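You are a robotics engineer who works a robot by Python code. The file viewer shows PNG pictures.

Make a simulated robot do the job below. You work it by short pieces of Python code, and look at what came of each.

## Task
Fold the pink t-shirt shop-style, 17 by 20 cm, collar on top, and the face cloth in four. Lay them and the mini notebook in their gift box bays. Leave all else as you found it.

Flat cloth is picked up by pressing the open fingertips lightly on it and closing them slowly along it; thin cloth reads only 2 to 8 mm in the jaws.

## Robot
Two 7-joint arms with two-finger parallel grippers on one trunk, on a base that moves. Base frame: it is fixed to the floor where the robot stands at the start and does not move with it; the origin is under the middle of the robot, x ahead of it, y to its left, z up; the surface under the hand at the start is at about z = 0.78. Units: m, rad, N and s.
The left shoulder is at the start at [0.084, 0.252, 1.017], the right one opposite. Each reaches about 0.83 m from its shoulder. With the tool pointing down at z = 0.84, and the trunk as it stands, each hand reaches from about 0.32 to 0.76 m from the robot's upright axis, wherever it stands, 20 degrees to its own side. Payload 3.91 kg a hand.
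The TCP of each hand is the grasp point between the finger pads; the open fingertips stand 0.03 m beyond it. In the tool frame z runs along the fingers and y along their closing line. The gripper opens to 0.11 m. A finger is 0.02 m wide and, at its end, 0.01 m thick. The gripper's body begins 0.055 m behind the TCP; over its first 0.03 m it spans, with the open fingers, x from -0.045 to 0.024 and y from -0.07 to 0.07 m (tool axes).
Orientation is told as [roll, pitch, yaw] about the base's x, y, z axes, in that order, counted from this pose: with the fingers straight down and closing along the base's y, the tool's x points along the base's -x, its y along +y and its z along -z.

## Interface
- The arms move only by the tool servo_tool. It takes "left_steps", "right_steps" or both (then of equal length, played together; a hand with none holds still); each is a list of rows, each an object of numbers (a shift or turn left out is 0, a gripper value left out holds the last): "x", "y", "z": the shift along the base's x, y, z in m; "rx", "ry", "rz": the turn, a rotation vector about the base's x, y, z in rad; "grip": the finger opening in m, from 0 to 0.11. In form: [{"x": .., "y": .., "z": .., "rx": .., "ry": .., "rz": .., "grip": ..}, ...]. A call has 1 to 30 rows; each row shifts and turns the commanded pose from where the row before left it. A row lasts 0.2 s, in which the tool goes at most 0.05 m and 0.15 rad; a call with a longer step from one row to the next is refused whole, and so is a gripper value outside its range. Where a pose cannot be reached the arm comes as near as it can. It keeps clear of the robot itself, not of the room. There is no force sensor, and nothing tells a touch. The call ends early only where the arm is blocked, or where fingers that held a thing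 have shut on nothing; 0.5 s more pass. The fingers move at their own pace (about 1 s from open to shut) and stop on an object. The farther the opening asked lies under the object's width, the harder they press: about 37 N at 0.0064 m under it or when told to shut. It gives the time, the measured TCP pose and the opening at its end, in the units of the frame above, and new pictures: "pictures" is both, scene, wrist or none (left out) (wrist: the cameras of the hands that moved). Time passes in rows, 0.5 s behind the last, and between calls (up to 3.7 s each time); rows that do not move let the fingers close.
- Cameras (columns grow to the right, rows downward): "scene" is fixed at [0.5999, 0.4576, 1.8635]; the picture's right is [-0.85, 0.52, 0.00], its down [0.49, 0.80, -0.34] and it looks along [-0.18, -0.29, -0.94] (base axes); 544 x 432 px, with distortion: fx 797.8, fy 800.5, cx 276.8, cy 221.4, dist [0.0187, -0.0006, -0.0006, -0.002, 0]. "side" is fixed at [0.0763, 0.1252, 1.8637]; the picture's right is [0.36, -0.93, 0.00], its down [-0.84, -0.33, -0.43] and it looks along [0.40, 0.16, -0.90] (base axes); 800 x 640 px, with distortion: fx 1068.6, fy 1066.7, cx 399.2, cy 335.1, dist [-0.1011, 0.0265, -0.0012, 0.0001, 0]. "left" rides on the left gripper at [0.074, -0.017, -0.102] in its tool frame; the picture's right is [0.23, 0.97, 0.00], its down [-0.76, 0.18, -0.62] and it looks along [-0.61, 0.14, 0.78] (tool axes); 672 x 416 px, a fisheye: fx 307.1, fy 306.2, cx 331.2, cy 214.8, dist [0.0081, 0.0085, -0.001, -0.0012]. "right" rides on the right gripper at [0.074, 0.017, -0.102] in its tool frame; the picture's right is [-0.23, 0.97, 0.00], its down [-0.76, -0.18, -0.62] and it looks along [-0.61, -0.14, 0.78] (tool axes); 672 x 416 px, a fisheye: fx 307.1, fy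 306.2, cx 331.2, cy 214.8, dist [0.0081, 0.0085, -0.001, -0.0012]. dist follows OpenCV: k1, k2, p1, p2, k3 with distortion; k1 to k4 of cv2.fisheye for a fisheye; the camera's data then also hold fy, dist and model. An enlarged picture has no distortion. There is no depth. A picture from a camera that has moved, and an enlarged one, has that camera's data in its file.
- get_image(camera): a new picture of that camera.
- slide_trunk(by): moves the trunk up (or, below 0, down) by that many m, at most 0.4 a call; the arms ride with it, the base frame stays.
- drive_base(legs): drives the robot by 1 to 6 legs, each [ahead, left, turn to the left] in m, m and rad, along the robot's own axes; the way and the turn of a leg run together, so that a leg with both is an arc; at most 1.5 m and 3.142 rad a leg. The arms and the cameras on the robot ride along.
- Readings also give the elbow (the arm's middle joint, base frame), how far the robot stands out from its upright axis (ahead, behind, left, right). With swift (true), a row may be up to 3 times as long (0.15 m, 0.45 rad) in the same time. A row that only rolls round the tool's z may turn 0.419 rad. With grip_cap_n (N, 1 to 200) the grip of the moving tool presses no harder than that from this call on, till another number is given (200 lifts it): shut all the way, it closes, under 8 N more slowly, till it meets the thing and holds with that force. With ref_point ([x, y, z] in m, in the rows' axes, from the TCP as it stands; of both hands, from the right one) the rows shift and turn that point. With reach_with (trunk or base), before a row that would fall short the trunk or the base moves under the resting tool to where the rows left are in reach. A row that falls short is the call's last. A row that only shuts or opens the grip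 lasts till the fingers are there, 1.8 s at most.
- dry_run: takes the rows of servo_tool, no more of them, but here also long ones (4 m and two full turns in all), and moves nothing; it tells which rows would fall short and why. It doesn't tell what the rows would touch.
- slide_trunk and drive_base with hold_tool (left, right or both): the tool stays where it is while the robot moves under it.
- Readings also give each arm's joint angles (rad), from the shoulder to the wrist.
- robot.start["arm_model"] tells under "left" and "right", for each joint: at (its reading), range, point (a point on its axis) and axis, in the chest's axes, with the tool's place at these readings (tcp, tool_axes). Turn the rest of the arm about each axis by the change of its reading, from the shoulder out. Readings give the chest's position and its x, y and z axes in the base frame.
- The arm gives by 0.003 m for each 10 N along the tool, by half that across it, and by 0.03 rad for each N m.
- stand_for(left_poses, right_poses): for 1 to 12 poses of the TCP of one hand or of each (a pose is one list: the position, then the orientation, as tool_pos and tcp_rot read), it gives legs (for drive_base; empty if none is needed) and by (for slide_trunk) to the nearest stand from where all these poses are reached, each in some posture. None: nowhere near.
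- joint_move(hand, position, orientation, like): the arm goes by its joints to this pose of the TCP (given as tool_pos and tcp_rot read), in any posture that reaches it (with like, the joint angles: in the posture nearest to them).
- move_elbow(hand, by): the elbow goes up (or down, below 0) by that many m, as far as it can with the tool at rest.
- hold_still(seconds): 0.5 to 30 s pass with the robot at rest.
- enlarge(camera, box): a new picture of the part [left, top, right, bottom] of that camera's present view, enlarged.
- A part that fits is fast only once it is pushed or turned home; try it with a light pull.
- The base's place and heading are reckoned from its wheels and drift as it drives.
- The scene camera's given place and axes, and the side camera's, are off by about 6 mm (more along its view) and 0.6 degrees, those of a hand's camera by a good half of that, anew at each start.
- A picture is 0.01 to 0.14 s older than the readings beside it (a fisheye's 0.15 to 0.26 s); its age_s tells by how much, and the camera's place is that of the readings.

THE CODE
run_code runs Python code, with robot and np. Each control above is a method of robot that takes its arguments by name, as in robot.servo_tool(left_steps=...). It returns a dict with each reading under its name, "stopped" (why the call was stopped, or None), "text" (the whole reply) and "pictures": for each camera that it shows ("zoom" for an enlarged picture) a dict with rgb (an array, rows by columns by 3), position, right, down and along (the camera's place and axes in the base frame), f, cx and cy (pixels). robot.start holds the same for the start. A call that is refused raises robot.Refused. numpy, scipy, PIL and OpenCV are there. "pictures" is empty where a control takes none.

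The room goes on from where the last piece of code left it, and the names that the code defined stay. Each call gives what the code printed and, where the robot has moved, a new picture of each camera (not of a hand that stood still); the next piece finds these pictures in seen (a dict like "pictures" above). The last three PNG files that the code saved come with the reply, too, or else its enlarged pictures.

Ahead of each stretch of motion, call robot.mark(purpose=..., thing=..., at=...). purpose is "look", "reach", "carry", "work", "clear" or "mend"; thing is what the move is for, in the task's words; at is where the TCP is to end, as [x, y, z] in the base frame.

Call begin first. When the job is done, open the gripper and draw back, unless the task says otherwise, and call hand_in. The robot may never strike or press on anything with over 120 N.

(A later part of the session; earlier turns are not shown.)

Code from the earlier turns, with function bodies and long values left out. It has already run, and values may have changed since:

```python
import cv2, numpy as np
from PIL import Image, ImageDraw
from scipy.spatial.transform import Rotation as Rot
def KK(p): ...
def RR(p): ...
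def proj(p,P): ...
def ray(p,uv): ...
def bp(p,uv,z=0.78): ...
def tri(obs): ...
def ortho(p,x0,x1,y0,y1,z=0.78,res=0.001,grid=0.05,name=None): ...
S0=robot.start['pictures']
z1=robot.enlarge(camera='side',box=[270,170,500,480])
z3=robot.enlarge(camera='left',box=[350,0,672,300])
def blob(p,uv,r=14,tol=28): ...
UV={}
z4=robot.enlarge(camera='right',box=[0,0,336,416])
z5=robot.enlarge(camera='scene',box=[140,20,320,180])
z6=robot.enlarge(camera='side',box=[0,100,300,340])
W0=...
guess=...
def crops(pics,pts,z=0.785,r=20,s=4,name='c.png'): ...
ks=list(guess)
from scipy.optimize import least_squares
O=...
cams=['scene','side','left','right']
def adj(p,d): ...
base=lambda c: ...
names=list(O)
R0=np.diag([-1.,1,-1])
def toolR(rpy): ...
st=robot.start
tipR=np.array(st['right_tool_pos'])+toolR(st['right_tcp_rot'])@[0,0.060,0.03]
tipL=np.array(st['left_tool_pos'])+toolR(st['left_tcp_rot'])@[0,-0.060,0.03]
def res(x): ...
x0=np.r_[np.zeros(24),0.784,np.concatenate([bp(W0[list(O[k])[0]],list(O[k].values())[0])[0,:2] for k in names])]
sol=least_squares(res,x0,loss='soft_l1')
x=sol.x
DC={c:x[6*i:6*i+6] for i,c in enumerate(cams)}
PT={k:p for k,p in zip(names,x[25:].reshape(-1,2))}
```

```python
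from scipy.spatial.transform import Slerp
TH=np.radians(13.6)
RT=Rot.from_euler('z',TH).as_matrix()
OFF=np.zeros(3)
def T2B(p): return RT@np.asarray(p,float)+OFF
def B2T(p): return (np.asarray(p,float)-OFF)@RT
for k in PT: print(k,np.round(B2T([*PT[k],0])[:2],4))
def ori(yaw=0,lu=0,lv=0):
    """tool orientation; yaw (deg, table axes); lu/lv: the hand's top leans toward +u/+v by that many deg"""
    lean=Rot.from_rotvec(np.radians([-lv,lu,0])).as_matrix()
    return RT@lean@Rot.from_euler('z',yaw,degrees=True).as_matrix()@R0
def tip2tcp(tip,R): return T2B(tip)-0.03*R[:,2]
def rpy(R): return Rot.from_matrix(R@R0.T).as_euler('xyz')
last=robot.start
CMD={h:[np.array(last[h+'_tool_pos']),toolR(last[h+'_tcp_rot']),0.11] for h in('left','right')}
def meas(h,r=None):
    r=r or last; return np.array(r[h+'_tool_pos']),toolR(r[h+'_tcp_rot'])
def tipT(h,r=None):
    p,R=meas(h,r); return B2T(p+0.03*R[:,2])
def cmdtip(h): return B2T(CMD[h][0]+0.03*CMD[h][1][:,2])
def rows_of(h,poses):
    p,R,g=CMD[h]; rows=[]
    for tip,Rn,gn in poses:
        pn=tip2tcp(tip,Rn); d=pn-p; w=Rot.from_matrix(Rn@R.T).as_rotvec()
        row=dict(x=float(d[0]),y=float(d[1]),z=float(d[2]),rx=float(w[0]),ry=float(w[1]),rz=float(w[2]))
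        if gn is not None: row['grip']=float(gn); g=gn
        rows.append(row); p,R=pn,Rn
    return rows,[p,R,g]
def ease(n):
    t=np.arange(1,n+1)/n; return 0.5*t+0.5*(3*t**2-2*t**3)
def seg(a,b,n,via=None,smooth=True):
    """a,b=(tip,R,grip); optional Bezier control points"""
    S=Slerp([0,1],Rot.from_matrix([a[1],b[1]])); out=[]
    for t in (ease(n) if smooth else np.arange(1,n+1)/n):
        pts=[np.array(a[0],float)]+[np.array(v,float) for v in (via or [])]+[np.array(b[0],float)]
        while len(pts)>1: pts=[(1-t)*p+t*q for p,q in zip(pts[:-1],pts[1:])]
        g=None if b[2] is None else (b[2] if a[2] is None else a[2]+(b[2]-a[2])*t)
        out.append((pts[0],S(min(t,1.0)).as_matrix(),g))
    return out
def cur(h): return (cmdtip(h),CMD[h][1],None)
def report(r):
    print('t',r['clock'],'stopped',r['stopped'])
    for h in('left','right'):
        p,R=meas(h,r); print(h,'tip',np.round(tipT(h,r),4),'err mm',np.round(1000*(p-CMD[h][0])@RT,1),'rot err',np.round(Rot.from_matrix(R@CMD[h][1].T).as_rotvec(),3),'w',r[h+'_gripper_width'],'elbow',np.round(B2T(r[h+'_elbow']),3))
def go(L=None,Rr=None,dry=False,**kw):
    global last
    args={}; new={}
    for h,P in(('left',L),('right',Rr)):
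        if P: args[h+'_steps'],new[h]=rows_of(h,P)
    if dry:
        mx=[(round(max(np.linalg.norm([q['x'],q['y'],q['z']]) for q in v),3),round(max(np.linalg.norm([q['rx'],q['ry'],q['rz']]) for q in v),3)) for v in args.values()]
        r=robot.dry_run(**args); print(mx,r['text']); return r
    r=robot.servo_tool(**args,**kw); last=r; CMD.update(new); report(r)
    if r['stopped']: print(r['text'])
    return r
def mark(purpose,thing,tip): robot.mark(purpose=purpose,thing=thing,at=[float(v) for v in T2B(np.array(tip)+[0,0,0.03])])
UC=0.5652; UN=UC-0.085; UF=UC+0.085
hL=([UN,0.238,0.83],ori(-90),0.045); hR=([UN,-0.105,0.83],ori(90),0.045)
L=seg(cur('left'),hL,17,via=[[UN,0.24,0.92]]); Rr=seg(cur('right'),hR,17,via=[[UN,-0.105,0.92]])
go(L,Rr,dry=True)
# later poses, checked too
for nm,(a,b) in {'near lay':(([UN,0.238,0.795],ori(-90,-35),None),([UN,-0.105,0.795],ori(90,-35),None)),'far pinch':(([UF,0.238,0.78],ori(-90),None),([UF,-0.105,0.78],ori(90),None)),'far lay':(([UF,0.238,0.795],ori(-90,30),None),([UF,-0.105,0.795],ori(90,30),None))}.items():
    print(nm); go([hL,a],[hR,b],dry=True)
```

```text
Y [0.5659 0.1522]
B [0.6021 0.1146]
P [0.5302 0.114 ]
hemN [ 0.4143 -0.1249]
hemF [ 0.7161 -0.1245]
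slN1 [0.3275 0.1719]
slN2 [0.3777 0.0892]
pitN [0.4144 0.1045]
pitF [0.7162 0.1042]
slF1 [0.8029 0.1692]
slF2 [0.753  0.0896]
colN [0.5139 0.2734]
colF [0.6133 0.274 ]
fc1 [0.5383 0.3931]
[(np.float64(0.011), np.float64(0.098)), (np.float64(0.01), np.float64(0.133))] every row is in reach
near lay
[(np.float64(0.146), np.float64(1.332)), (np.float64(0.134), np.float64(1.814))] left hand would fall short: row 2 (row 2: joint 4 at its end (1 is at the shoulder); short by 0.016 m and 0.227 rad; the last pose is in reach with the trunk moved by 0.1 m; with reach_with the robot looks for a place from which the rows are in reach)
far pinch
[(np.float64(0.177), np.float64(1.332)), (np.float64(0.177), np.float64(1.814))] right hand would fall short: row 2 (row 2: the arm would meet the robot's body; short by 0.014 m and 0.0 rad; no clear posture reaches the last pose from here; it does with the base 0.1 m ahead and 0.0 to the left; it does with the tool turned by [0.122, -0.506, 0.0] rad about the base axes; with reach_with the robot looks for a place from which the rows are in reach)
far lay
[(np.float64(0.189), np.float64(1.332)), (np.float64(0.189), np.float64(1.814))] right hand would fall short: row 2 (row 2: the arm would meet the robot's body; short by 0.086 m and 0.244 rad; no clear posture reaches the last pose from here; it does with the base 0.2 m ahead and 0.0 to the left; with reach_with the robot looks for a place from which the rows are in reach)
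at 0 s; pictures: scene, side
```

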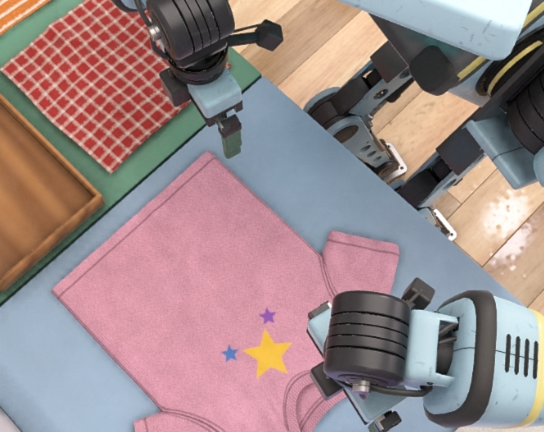

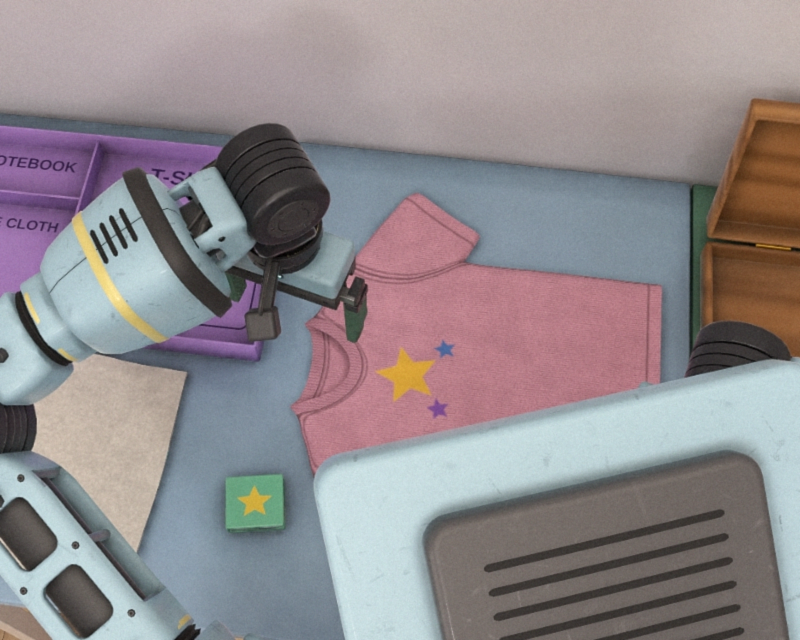

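```python
def fix(p,c): return adj(p,DC[c])
print('knee',[ (np.round(B2T(a),3),b) for a,b in [tri([(fix(S0['scene'],'scene'),(335,120)),(fix(W0['rightw'],'right'),(265,120))])]])
print('foot',[ (np.round(B2T(a),3),b) for a,b in [tri([(fix(S0['scene'],'scene'),(403,172)),(fix(W0['rightw'],'right'),(289,70))])]])
print('table edge',np.round(B2T(bp(fix(S0['scene'],'scene'),[(261.5,75),(400,198),(500,287)],0.782)),3))
print('far edge',np.round(B2T(bp(fix(S0['side'],'side'),[(310,143),(690,184),(5,114)],0.782)),3))
def virt(poses,bu,bv,hd=0):
    """emulate a stand at (bu,bv), heading hd deg in table axes"""
    bx,by,bh=last['robot x, y, heading']
    A=Rot.from_euler('z',bh-TH-np.radians(hd)).as_matrix()
    b=T2B([bu,bv,0])
    return [(B2T(A@(T2B(t)-b)+[bx,by,0]),A@R,g) for t,R,g in poses]
def vdry(L,Rr,bu,bv,hd=0):
    args={}
    for h,P in(('left',L),('right',Rr)):
        if P: args[h+'_steps'],_=rows_of(h,virt(P,bu,bv,hd))
    return robot.dry_run(**args)['text'][:420]
def both(u,z,lu): return ([u,0.238,z],ori(-90,lu),None),([u,-0.105,z],ori(90,lu),None)
for bu in (0,0.04):
  for nm,seq in {'near':[both(UN,0.83,0),both(UN,0.78,0),both(UN+0.12,0.94,0),both(UN,0.795,-30)],'far':[both(UN,0.85,0),both(UF,0.78,0),both(UF-0.14,0.93,0),both(UF,0.795,15)],'far30':[both(UN,0.85,0),both(UF,0.78,0),both(UF,0.795,30)]}.items():
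    print(bu,nm,vdry([s[0] for s in seq],[s[1] for s in seq],bu,0.066))
```

```text
knee [(array([ 0.089, -0.147,  0.394]), [0.005, 0.005])]
foot [(array([-0.078, -0.036,  0.044]), [0.0025, 0.0025])]
table edge [[ 0.269 -0.161  0.782]
 [ 0.27   0.126  0.782]
 [ 0.271  0.314  0.782]]
far edge [[ 0.861  0.31   0.782]
 [ 0.863 -0.158  0.782]
 [ 0.859  0.703  0.782]]
0 near every row is in reach
0 far every row is in reach
0 far30 left hand would fall short: row 3 (row 3: the arm is stretched; short by 0.007 m and 0.209 rad; no clear posture reaches the last pose from here; it does with the base 0.1 m ahead and 0.0 to the left; it does with the tool turned by [0.0, -0.524, 0.0] rad about the base axes; with reach_with the robot looks for a place from which the rows are in reach)
right hand would fall short: row 3 (row 3: the arm is stretched; 
0.04 near every row is in reach
0.04 far every row is in reach
0.04 far30 every row is in reach
at 0 s; pictures: scene, side
```

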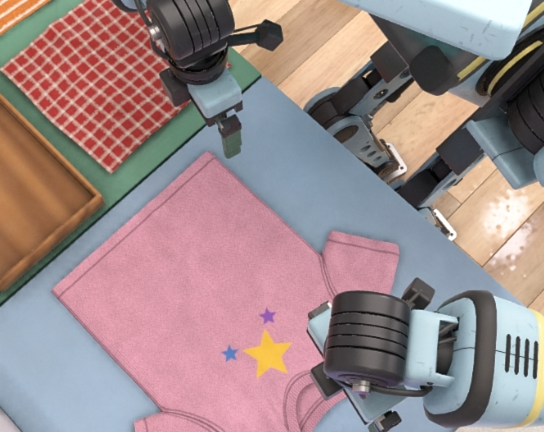

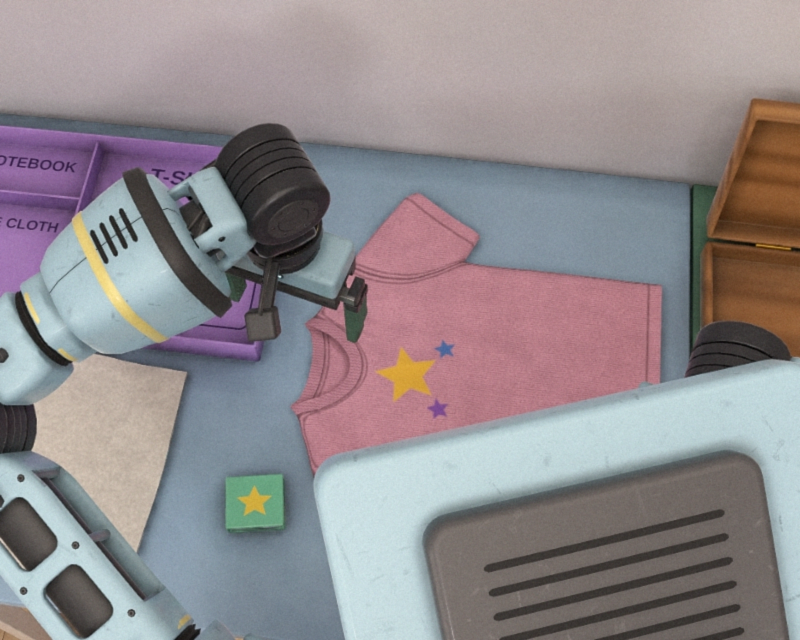

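```python
za=robot.enlarge(camera='scene',box=[280,40,500,260])
zb=robot.enlarge(camera='side',box=[0,520,300,640])
```

```text
at 0 s; pictures: 020_zoom.png, 021_zoom.png
```

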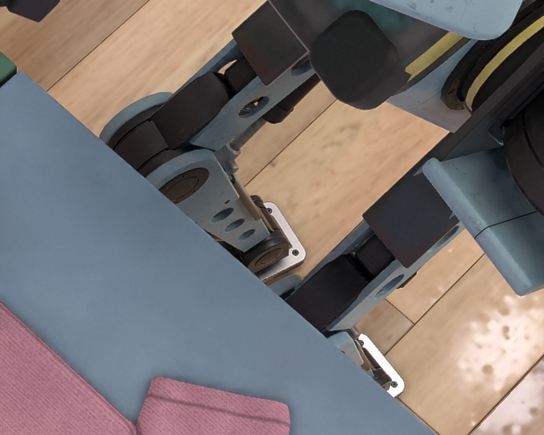

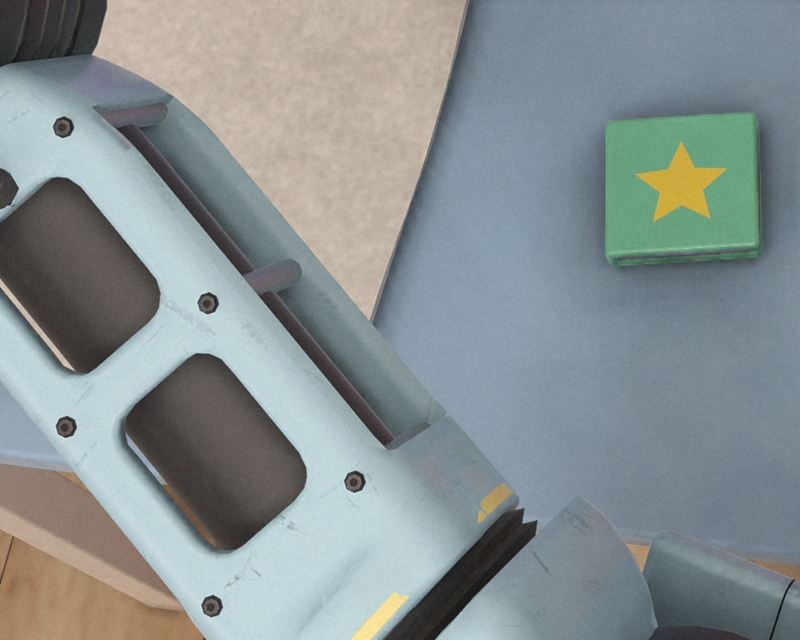

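```python
def sync(r):
    global last
    last=r
    for h in('left','right'):
        p,R=meas(h,r); CMD[h][0]=p; CMD[h][1]=R
def leg_to(bu,bv,hd=0):
    bx,by,bh=last['robot x, y, heading']; d=T2B([bu,bv,0])[:2]-[bx,by]; t=TH+np.radians(hd)-bh
    a=bh+t/2; c,s=np.cos(a),np.sin(a); k=1 if abs(t)<1e-4 else (t/2)/np.sin(t/2)
    return [float(k*(c*d[0]+s*d[1])),float(k*(-s*d[0]+c*d[1])),float(t)]
mark('reach','pink t-shirt',[UN,0.238,0.83])
lg=leg_to(0.04,0.066); print(lg)
r=robot.drive_base(legs=[lg]); sync(r); print(r['text'])
S1={c:robot.get_image(camera=c)['pictures'][c] for c in('left','right')}; r1=r
hL=([UN,0.238,0.82],ori(-90),0.045); hR=([UN,-0.105,0.82],ori(90),0.045)
L=seg(cur('left'),hL,15,via=[[UN,0.24,0.92]]); Rr=seg(cur('right'),hR,15,via=[[UN,-0.105,0.92]])
d=go(L,Rr,dry=True)
if 'every row' in d['text'] and not r['stopped']: r=go(L,Rr)
```

```text
[0.028704061358707466, 0.06886315311619039, 0.2333647782712288]
clock: 1.6
left_tool_pos: [0.3837, 0.5492, 0.9911]
left_tcp_rot: [-0.005, -0.007, 0.227]
left_gripper_width: 0.11
left_joint angles: [2.768, 1.183, -1.791, 1.859, 1.876, -1.812, 0.688]
left_elbow: [0.1052, 0.6551, 1.096]
right_tool_pos: [0.4413, 0.1754, 0.9812]
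right_tcp_rot: [-0.002, -0.009, 0.223]
right_gripper_width: 0.11
right_joint angles: [2.505, 0.229, -1.468, 1.738, 1.908, -1.686, 1.552]
right_elbow: [0.4742, -0.1291, 1.1261]
trunk travel left (down, up): [-0.277, 0.237]
robot x, y, heading: [0.0226, 0.0721, 0.226]
stands out: [0.52, 0.32, 0.62, 0.35]
chest position: [0.0862, 0.0874, 1.0284]
chest axes: [[0.7996, 0.1861, -0.571], [-0.227, 0.9739, -0.0003], [0.556, 0.1298, 0.821]]
[(np.float64(0.024), np.float64(0.13)), (np.float64(0.021), np.float64(0.132))] every row is in reach
t 5.0 stopped None
left tip [0.4802 0.238  0.8195] err mm [ 0.  -0.  -0.5] rot err [ 0.002  0.    -0.004] w 0.0445 elbow [0.376 0.526 1.072]
right tip [ 0.4804 -0.1054  0.8197] err mm [ 0.2 -0.4 -0.3] rot err [0.002 0.001 0.002] w 0.0455 elbow [ 0.38  -0.397  1.014]
at 5 s; pictures: scene, right, left, side
```

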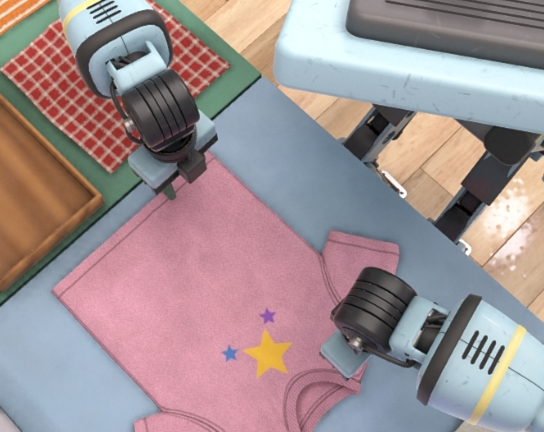

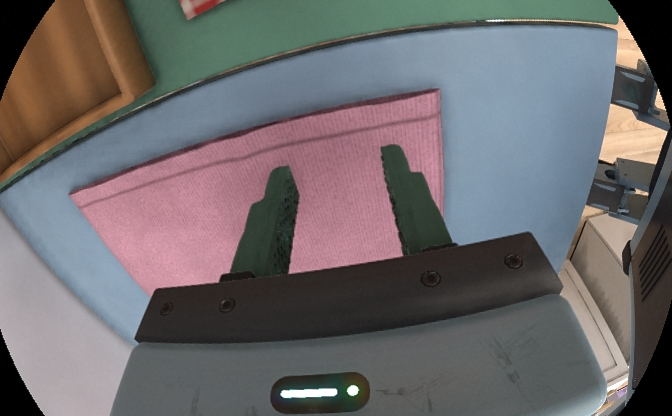

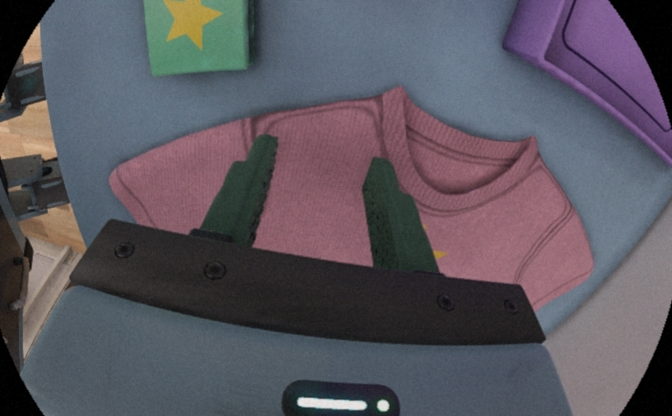

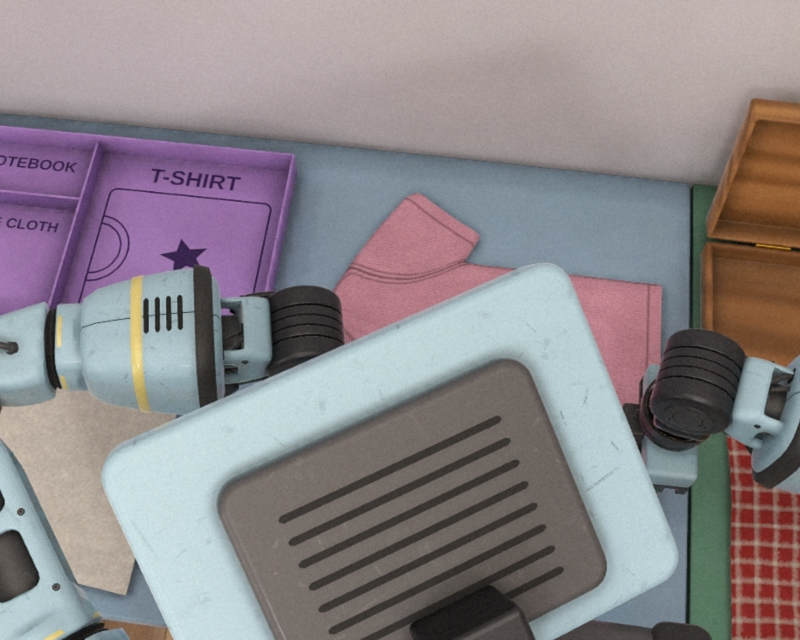

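```python
S2=dict(seen); r2=last
def orthoT(p,u0,u1,v0,v1,z=0.785,res=0.0005,grid=0.02,name=None,pts=None):
    us=np.arange(u1,u0,-res); vs=np.arange(v1,v0,-res)
    U,V=np.meshgrid(us,vs,indexing='ij')
    P=np.stack([U.ravel(),V.ravel(),np.full(U.size,z)],1)@RT.T+OFF
    uv=proj(p,P).astype(np.float32)
    if p.get('model')!='fisheye': uv[((P-p['position'])@p['along'])<=0]=-1e4
    im=cv2.remap(np.ascontiguousarray(p['rgb']),uv[:,0].reshape(U.shape),uv[:,1].reshape(U.shape),cv2.INTER_CUBIC)
    I=Image.fromarray(im); D=ImageDraw.Draw(I,'RGBA')
    if grid:
        for x in np.arange(np.ceil(u0/grid-1e-6)*grid,u1,grid):
            r=(u1-x)/res; D.line([(0,r),(I.width,r)],fill=(255,255,255,60)); D.text((1,r-11),'%.2f'%x,fill=(255,255,0,255))
        for y in np.arange(np.ceil(v0/grid-1e-6)*grid,v1,grid):
            c=(v1-y)/res; D.line([(c,0),(c,I.height)],fill=(255,255,255,60)); D.text((c+2,1),'%.2f'%y,fill=(255,255,0,255))
    for q in (pts or []):
        c,r=(v1-q[1])/res,(u1-q[0])/res; D.ellipse([c-3,r-3,c+3,r+3],outline=(0,255,0,255))
    if name: I.save(name)
    return I
def hcat(ims,name):
    I=Image.new('RGB',(sum(i.width for i in ims),max(i.height for i in ims))); x=0
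    for i in ims: I.paste(i,(x,0)); x+=i.width
    I.save(name)
pp=[B2T([*PT[k],0]) for k in PT]
hcat([orthoT(S2['left'],0.30,0.75,0.12,0.40,pts=pp),orthoT(S2['right'],0.30,0.75,-0.22,0.0,pts=pp)],'a.png')
crops({'L2':S2['left'],'L1':S1['left'],'R2':S2['right'],'R1':S1['right']},{k:PT[k] for k in('hemN','hemF','colN','colF','Y','fc1')},name='b.png')
zr=robot.enlarge(camera='right',box=[500,150,672,416])['pictures']['zoom']; Image.fromarray(zr['rgb']).save('c.png')
```

```text
at 5 s; pictures: a.png, b.png, c.png
```

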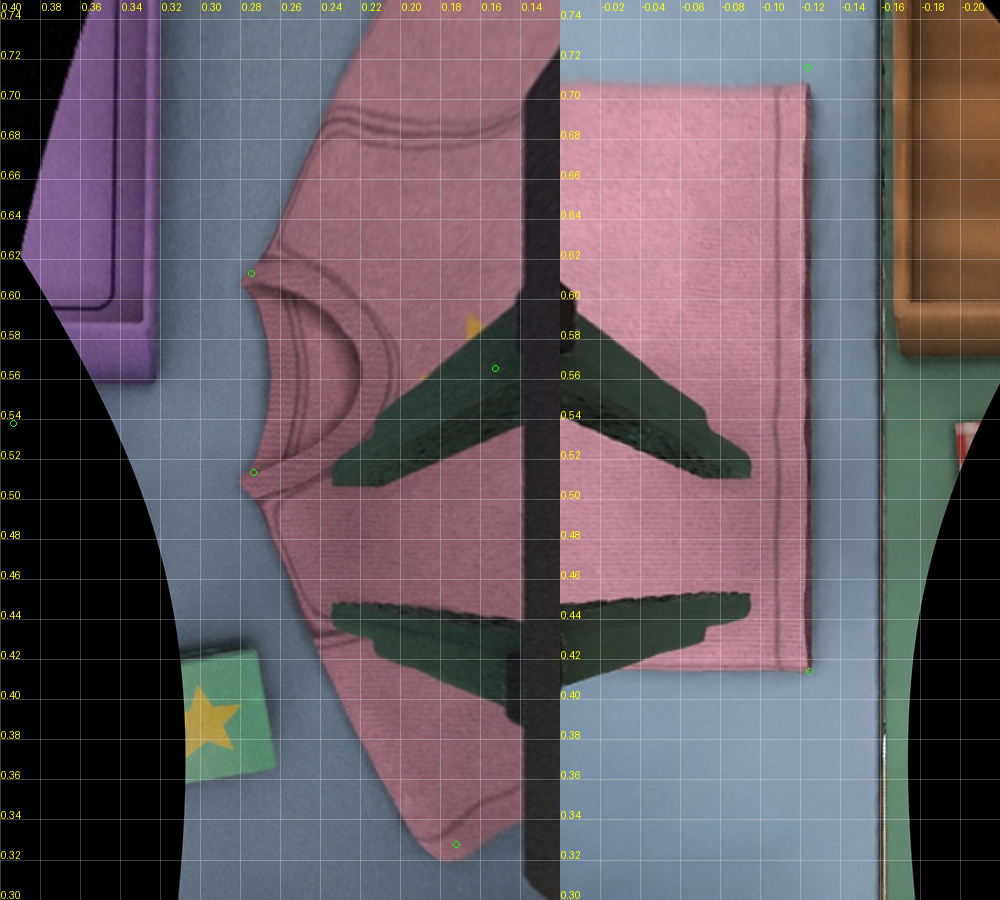

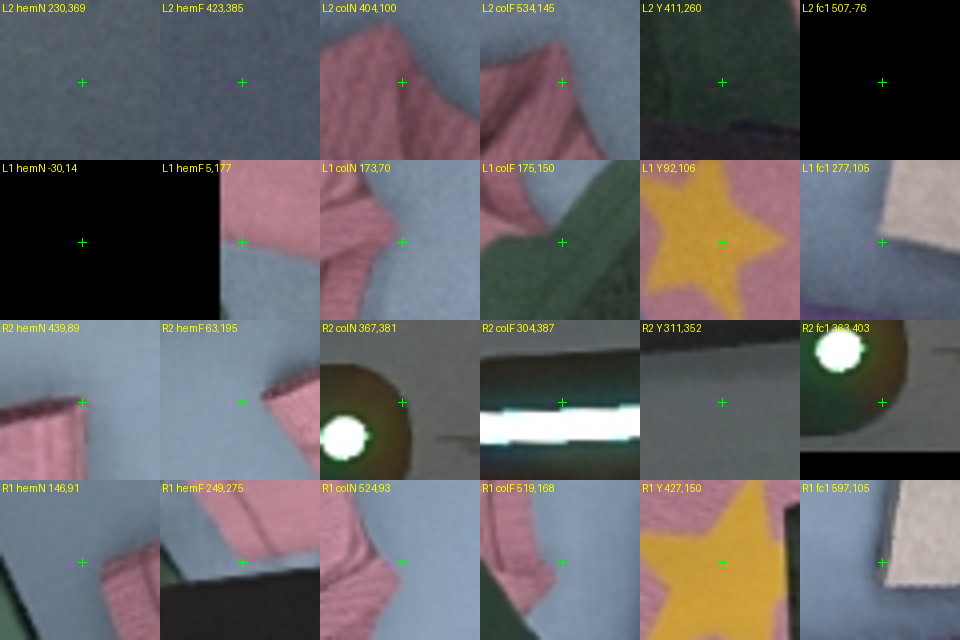

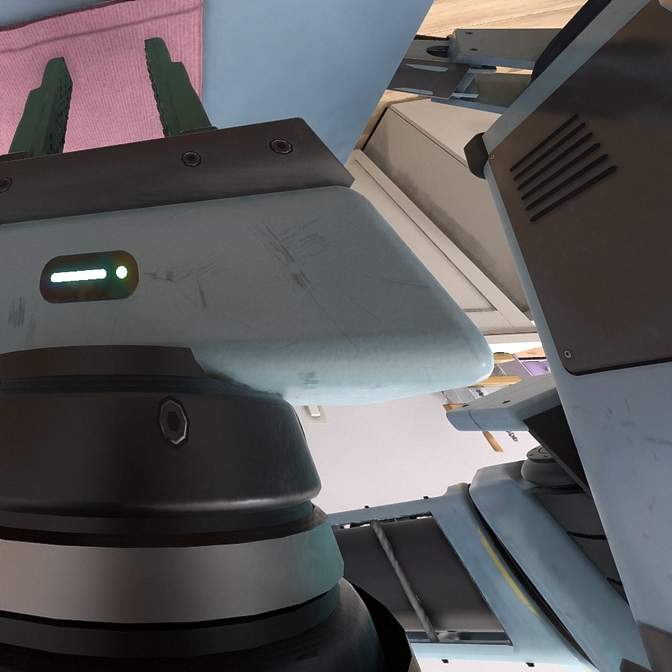

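```python
print('cabinet floor pts',np.round(B2T(bp(zr,[(388,105),(363,150),(425,100)],0.0)),3))
for uv in [(525,335),(540,343),(470,330)]:
    d=ray(zr,uv)[0]@RT; c=B2T(zr['position']); print(uv,[np.round(c+d*(v-c[1])/d[1],2) for v in (0.9,1.1,1.3)])
V={k:(W0[k],base(k),0) for k in W0}
V.update({'L1':(S1['left'],'left',1),'R1':(S1['right'],'right',1),'L2':(S2['left'],'left',2),'R2':(S2['right'],'right',2)})
O['colN'].update({'L2':(401.3,85),'L1':(172.5,66.3),'R1':(523.8,97)})
O['colF'].update({'L2':(533.8,134.5),'R1':(517.5,171.5)})
O['fc1'].update({'L1':(276.3,103),'R1':(597.8,110.8)})
O['hemN'].update({'R2':(440,90.5),'R1':(151,93.8)})
O['hemF'].update({'R2':(68.3,194)})
for k,rr in(('Y',40),('P',15),('B',15)):
    for c in('L1','R1'):
        uv=proj(V[c][0],[*PT[k],0.786])[0]
        if (k,c) in [('Y','L1'),('P','L1'),('P','R1'),('B','R1')]:
            if c=='R1': uv=uv+[0,4]
            O[k][c]=blob(V[c][0],uv,rr); print(k,c,uv,O[k][c])
def camfix(p,c,mount,arm=None,odo=None):
    if c in('scene','side'): return adj(p,mount)
    Rc=RR(p).T; d=np.r_[Rc@mount[:3],Rc@mount[3:]]
    q=adj(p,d)
    if arm is not None: q['position']=q['position']+arm
    if odo is not None:
        A=Rot.from_euler('z',odo[2]).as_matrix(); q['position']=A@q['position']+[odo[0],odo[1],0]
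        for k in('right','down','along'): q[k]=A@q[k]
    return q
def unpack(x): return {c:x[6*i:6*i+6] for i,c in enumerate(cams)},x[24],x[25:28],{k:x[28+3*i:31+3*i] for i,k in enumerate([('left',0),('right',0),('left',2),('right',2)])},x[40:].reshape(-1,2)
def res2(x):
    D,zc,odo,arm,P=unpack(x); r=[]
    Q={n:camfix(p,c,D[c],arm.get((c,0 if s<2 else 2)),odo if s else None) for n,(p,c,s) in V.items()}
    for k,xy in zip(names,P):
        for c,uv in O[k].items(): r+=list((proj(Q[c],[*xy,zc])[0]-uv)/(0.6 if k in 'YBP' else 1.3))
    for c in cams:
        sp,sr=((0.005,0.007) if c in('scene','side') else (0.0025,0.004))
        r+=list(D[c][:3]/sp)+list(D[c][3:]/sr)
    for a in arm.values(): r+=list(a/0.0022)
    r+=list(odo/[0.004,0.004,0.008])
    r+=list((proj(adj(z5['pictures']['zoom'],D['scene']),tipR+arm[('right',0)])[0]-(279,369))/5)
    r+=list((proj(adj(z1['pictures']['zoom'],D['side']),tipL+arm[('left',0)])[0]-(335,351))/5)
    r.append((zc-0.784)/0.006)
    return np.array(r)
x0=np.r_[np.zeros(24),0.785,np.zeros(15),np.concatenate([PT[k] for k in names])]
sol=least_squares(res2,x0,loss='soft_l1'); D2,zc,odo,arm,P=unpack(sol.x)
print('cost',sol.cost,'z',zc,'odo',odo); print({k:np.round(v,4) for k,v in D2.items()}); print({k:np.round(v@RT,4) for k,v in arm.items()})
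A=Rot.from_euler('z',odo[2]).as_matrix()
for k,xy in zip(names,P):
    w=np.array([*xy,zc]); t=A.T@(w-[odo[0],odo[1],0]); print(k,np.round(B2T(w),4),'told',np.round(B2T(t),4))
```

```text
cabinet floor pts [[-0.663  0.896  0.   ]
 [-0.667  1.221  0.   ]
 [-0.816  0.901  0.   ]]
(525, 335) [array([-0.36,  0.9 ,  0.8 ]), array([-0.52,  1.1 ,  0.77]), array([-0.67,  1.3 ,  0.75])]
(540, 343) [array([-0.38,  0.9 ,  0.82]), array([-0.53,  1.1 ,  0.79]), array([-0.69,  1.3 ,  0.77])]
(470, 330) [array([-0.26,  0.9 ,  0.79]), array([-0.39,  1.1 ,  0.76]), array([-0.53,  1.3 ,  0.73])]
Y L1 [ 91.49736139 106.50935082] [ 87.49096376 104.05495704]
P L1 [67.31071172 79.22525861] [62.55631902 76.5691067 ]
P R1 [388.84896736 131.55033133] [391.397656   131.64706737]
B R1 [397.99652397 187.27459554] [399.16865501 186.59282965]
cost 31.769826370152394 z 0.785003900896055 odo [-0.00013474  0.00010828 -0.000581  ]
{'scene': array([ 0.0028,  0.0011, -0.0001,  0.0026, -0.0088, -0.0022]), 'side': array([ 0.0005, -0.    ,  0.0027, -0.0017, -0.0005, -0.0081]), 'left': array([ 0.0018,  0.0046,  0.0036, -0.0011,  0.0068,  0.001 ]), 'right': array([-0.0027,  0.0001, -0.0041,  0.004 , -0.0008, -0.0067])}
{('left', 0): array([-0.0006, -0.0014, -0.002 ]), ('right', 0): array([-0.0008,  0.0013, -0.0003]), ('left', 2): array([ 0.0003, -0.0011,  0.0004]), ('right', 2): array([0.0003, 0.0011, 0.0008])}
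Y [0.5671 0.1526 0.785 ] told [0.5671 0.1528 0.785 ]
B [0.6035 0.1148 0.785 ] told [0.6035 0.115  0.785 ]
P [0.5313 0.1144 0.785 ] told [0.5313 0.1146 0.785 ]
hemN [ 0.4154 -0.1255  0.785 ] told [ 0.4156 -0.1254  0.785 ]
hemF [ 0.7173 -0.1245  0.785 ] told [ 0.7175 -0.1243  0.785 ]
slN1 [0.3279 0.1724 0.785 ] told [0.3279 0.1724 0.785 ]
slN2 [0.3783 0.0895 0.785 ] told [0.3784 0.0896 0.785 ]
pitN [0.415  0.1049 0.785 ] told [0.4151 0.105  0.785 ]
pitF [0.7177 0.1044 0.785 ] told [0.7177 0.1047 0.785 ]
slF1 [0.8048 0.1696 0.785 ] told [0.8048 0.1699 0.785 ]
slF2 [0.7547 0.0897 0.785 ] told [0.7547 0.09   0.785 ]
colN [0.5146 0.2746 0.785 ] told [0.5145 0.2748 0.785 ]
colF [0.6145 0.2743 0.785 ] told [0.6144 0.2745 0.785 ]
fc1 [0.54   0.3951 0.785 ] told [0.5399 0.3952 0.785 ]
at 5 s; pictures: none, as the robot has not moved
```

```python
def cam(p,c):
    return camfix(p,c,D2[c])
UC=0.5664; UN=UC-0.085; UF=UC+0.085
mark('reach','pink t-shirt',[UN,0.238,0.781])
r=go(seg(cur('left'),([UN,0.238,0.781],ori(-90),None),5),seg(cur('right'),([UN,-0.107,0.781],ori(90),None),5))
print(r['left_joint angles'],r['right_joint angles'],r['chest position'])
```

```text
t 6.5 stopped None
left tip [0.4815 0.2379 0.7855] err mm [-0.1 -0.2  4.5] rot err [ 0.004 -0.006  0.   ] w 0.0445 elbow [0.381 0.525 1.054]
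right tip [ 0.4815 -0.1067  0.7851] err mm [-0.   0.2  4.1] rot err [ 0.003 -0.004 -0.001] w 0.0455 elbow [ 0.378 -0.398  1.   ]
[2.346, 0.77, -1.81, 2.115, 1.606, -1.405, -0.236] [2.107, 0.763, -1.529, 2.096, 1.518, -1.588, -0.244] [0.085, 0.0871, 1.0295]
at 6 s; pictures: scene, right, left, side
```

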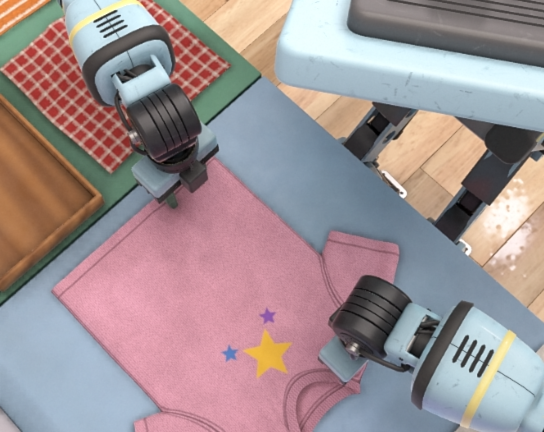

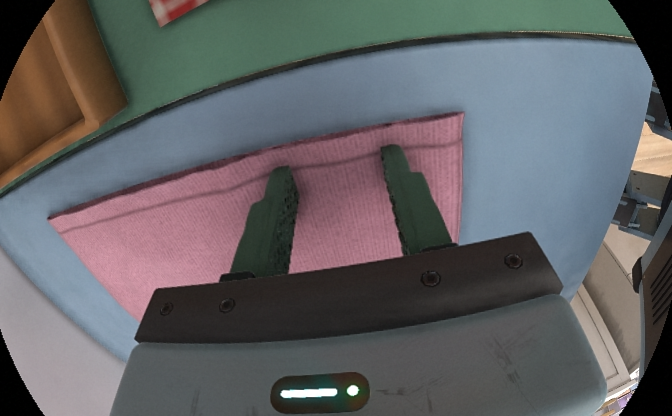

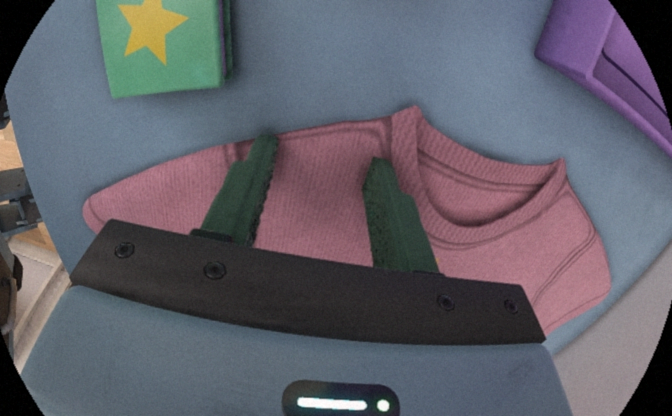

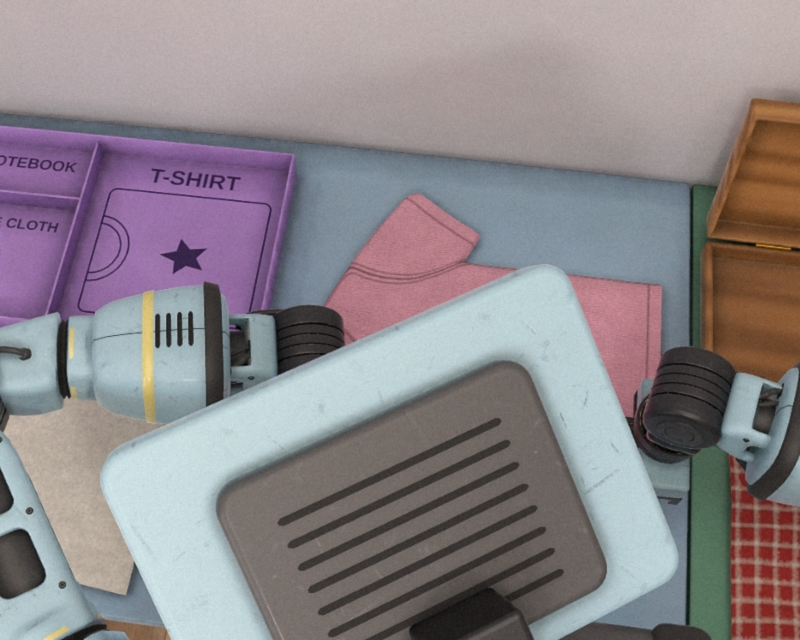

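```python
def pinch(h,z,g0,n=8):
    t,R,_=cur(h); t=np.array([t[0],t[1],z])
    return [(t,R,g) for g in np.linspace(g0,0,n+1)[1:]]+[(t,R,0.0)]
mark('work','pink t-shirt',[UN,0.238,0.783])
r=go(pinch('left',0.7828,0.045),pinch('right',0.7826,0.045))
```

```text
t 14.7 stopped None
left tip [0.482  0.2372 0.7857] err mm [ 0.4 -0.6  2.9] rot err [-0.003 -0.008 -0.002] w 0.0036 elbow [0.38  0.525 1.056]
right tip [ 0.4816 -0.1068  0.7852] err mm [0.1 0.1 2.6] rot err [ 0.003 -0.002 -0.001] w 0.0057 elbow [ 0.378 -0.398  0.998]
at 15 s; pictures: scene, right, left, side
```

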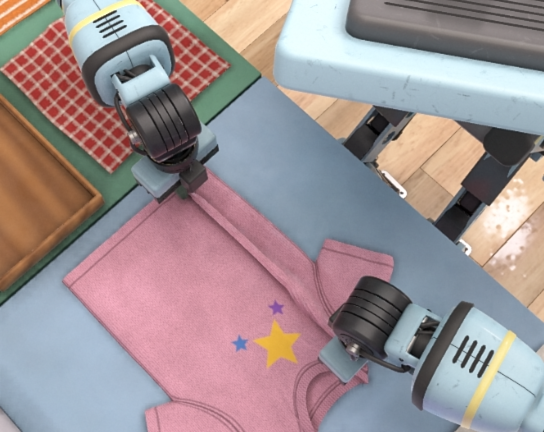

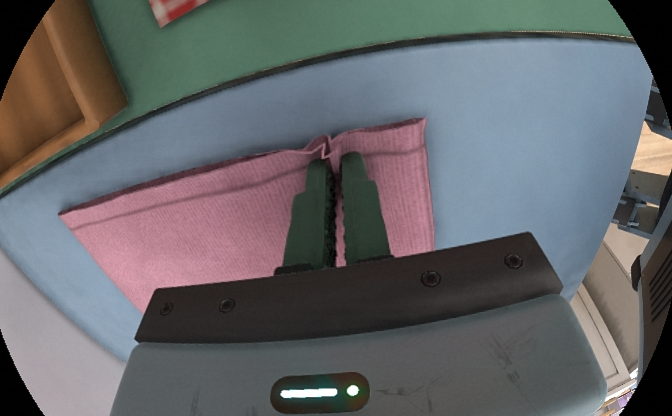

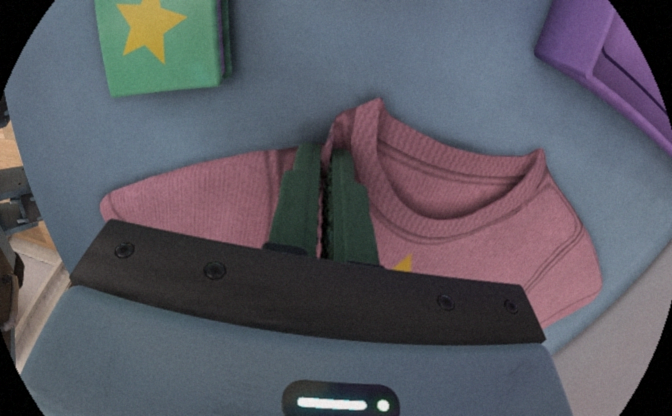

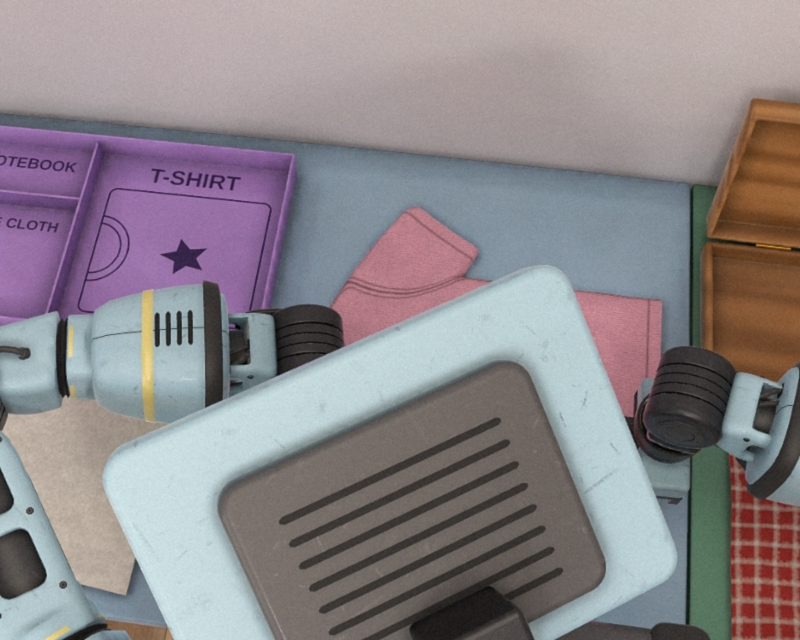

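```python
mark('work','pink t-shirt',[0.61,0.24,0.945])
L=seg(cur('left'),([0.61,0.240,0.945],ori(-90),None),12,via=[[0.50,0.240,0.90]])
Rr=seg(cur('right'),([0.61,-0.109,0.945],ori(90),None),12,via=[[0.50,-0.109,0.90]])
r=go(L,Rr)
```

```text
t 17.7 stopped None
left tip [0.6101 0.2394 0.9451] err mm [ 0.1 -0.5  0.1] rot err [-0.002  0.001 -0.002] w 0.0036 elbow [0.404 0.465 1.123]
right tip [ 0.6095 -0.1094  0.9455] err mm [-0.5 -0.4  0.5] rot err [ 0.    -0.001 -0.   ] w 0.0032 elbow [ 0.411 -0.333  1.09 ]
at 18 s; pictures: scene, right, left, side
```

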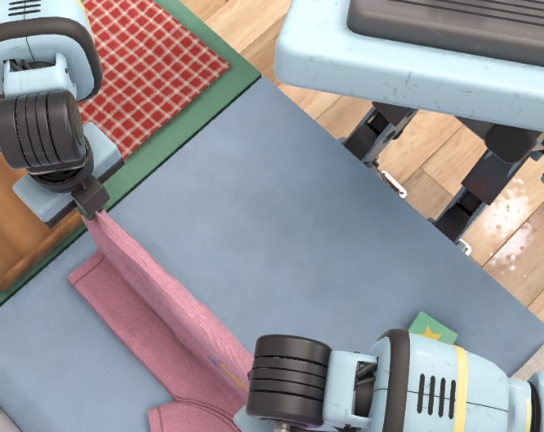

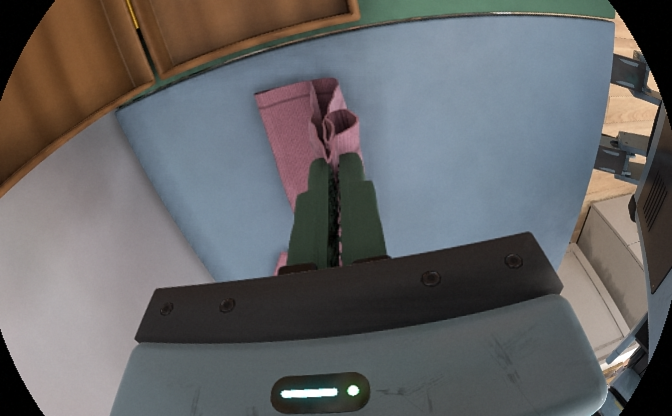

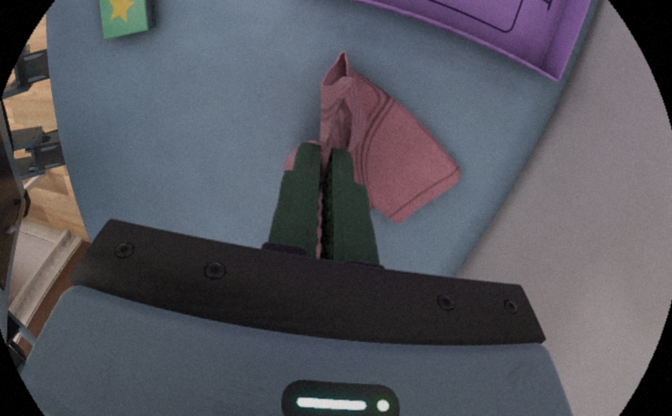

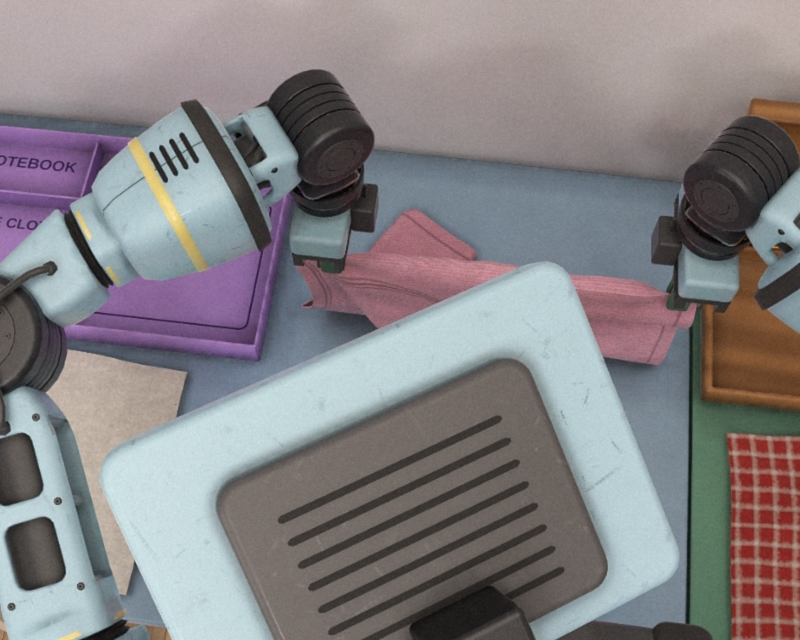

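```python
S3=dict(seen)
za=robot.enlarge(camera='right',box=[250,50,410,210])
zb=robot.enlarge(camera='left',box=[260,30,470,240])
zc_=robot.enlarge(camera='scene',box=[40,190,300,432])
```

```text
at 18 s; pictures: 035_zoom.png, 036_zoom.png, 037_zoom.png
```

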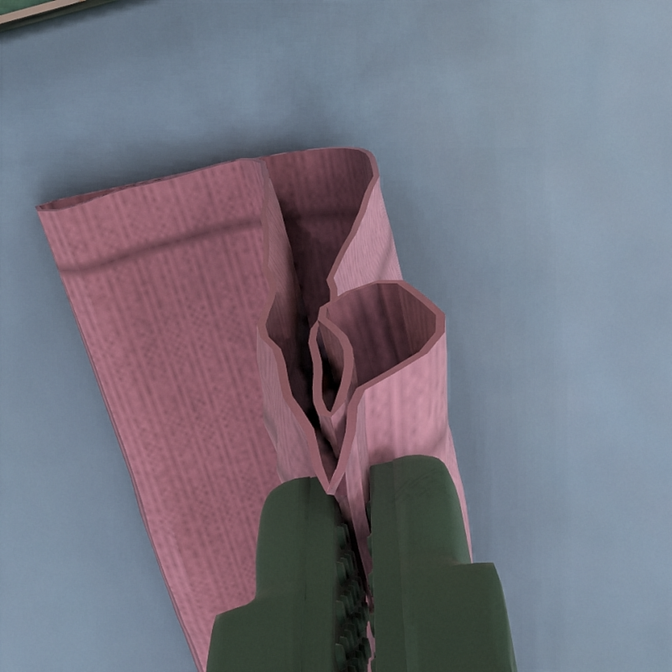

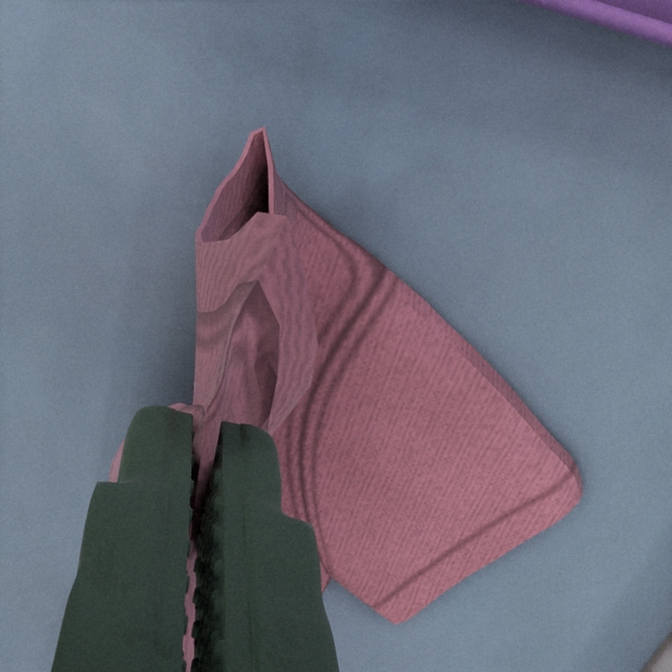

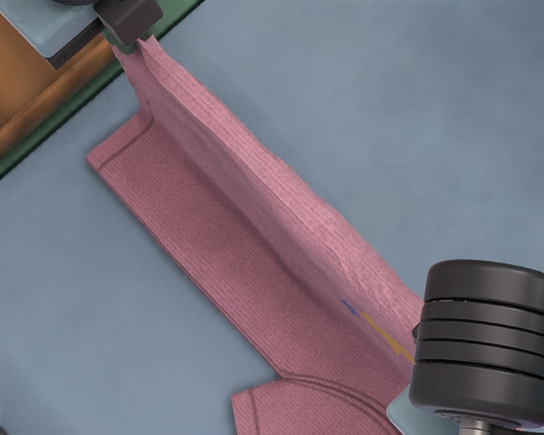

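```python
def lay(h,v,yaw):
    return seg(cur(h),([0.467,v,0.797],ori(yaw,-35),None),16,via=[[0.575,v,0.89],[0.53,v,0.825]])
L=lay('left',0.240,-90); Rr=lay('right',-0.109,90)
d=go(L,Rr,dry=True)
if 'every row' in d['text']:
    mark('work','pink t-shirt',[0.467,0.24,0.797]); r=go(L,Rr)
```

```text
[(np.float64(0.018), np.float64(0.048)), (np.float64(0.018), np.float64(0.048))] left hand would fall short: row 15, 16 (row 15: joint 4 at its end (1 is at the shoulder); short by 0.011 m and 0.035 rad; the last pose is in reach with the trunk moved by 0.1 m; with reach_with the robot looks for a place from which the rows are in reach)
right hand would fall short: row 15, 16 (row 15: joint 4 at its end (1 is at the shoulder); short by 0.007 m and 0.017 rad; the last pose is in reach with the trunk moved by 0.05 m; with reach_with the robot looks for a place from which the rows are in reach)
at 18 s; pictures: scene, side
```

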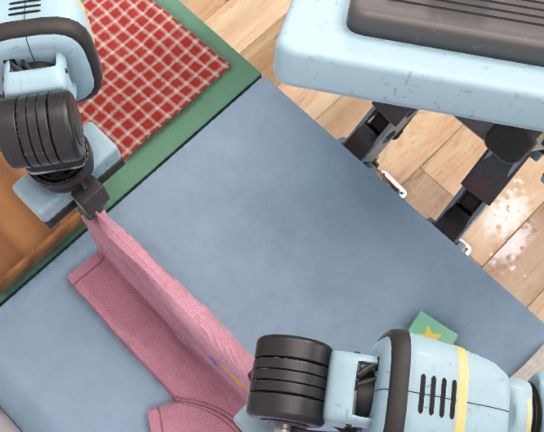

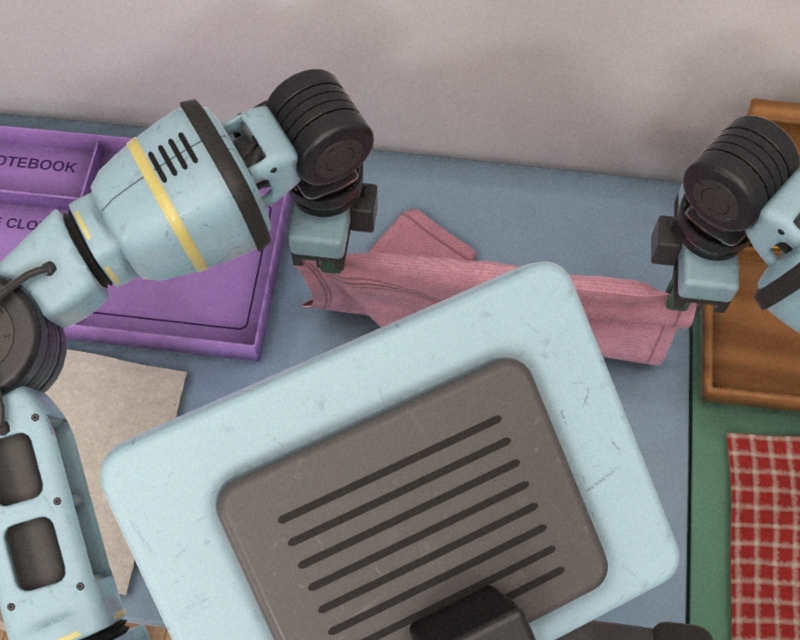

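```python
for tilt in (28,25,22):
    def lay(h,v,yaw):
        return seg(cur(h),([0.467,v,0.797],ori(yaw,-tilt),None),16,via=[[0.575,v,0.89],[0.53,v,0.825]])
    L=lay('left',0.240,-90); Rr=lay('right',-0.109,90)
    d=go(L,Rr,dry=True)
    if 'every row' in d['text']: break
print(tilt)
if 'every row' in d['text']:
    mark('work','pink t-shirt',[0.467,0.24,0.797]); r=go(L,Rr); print(r['left_joint angles'],r['right_joint angles'])
```

```text
[(np.float64(0.018), np.float64(0.038)), (np.float64(0.018), np.float64(0.038))] every row is in reach
28
t 22.1 stopped None
left tip [0.4687 0.2386 0.7976] err mm [ 1.9 -1.3  0.7] rot err [-0.004  0.005  0.   ] w 0.0035 elbow [0.368 0.541 1.059]
right tip [ 0.4667 -0.109   0.7975] err mm [-0.2 -0.   0.6] rot err [-0.001  0.005  0.002] w 0.0031 elbow [ 0.362 -0.417  1.015]
[2.393, 0.829, -1.897, 2.512, 1.033, -1.426, 0.19] [2.187, 0.838, -1.679, 2.503, 1.009, -1.553, 0.108]
at 22 s; pictures: scene, right, left, side
```

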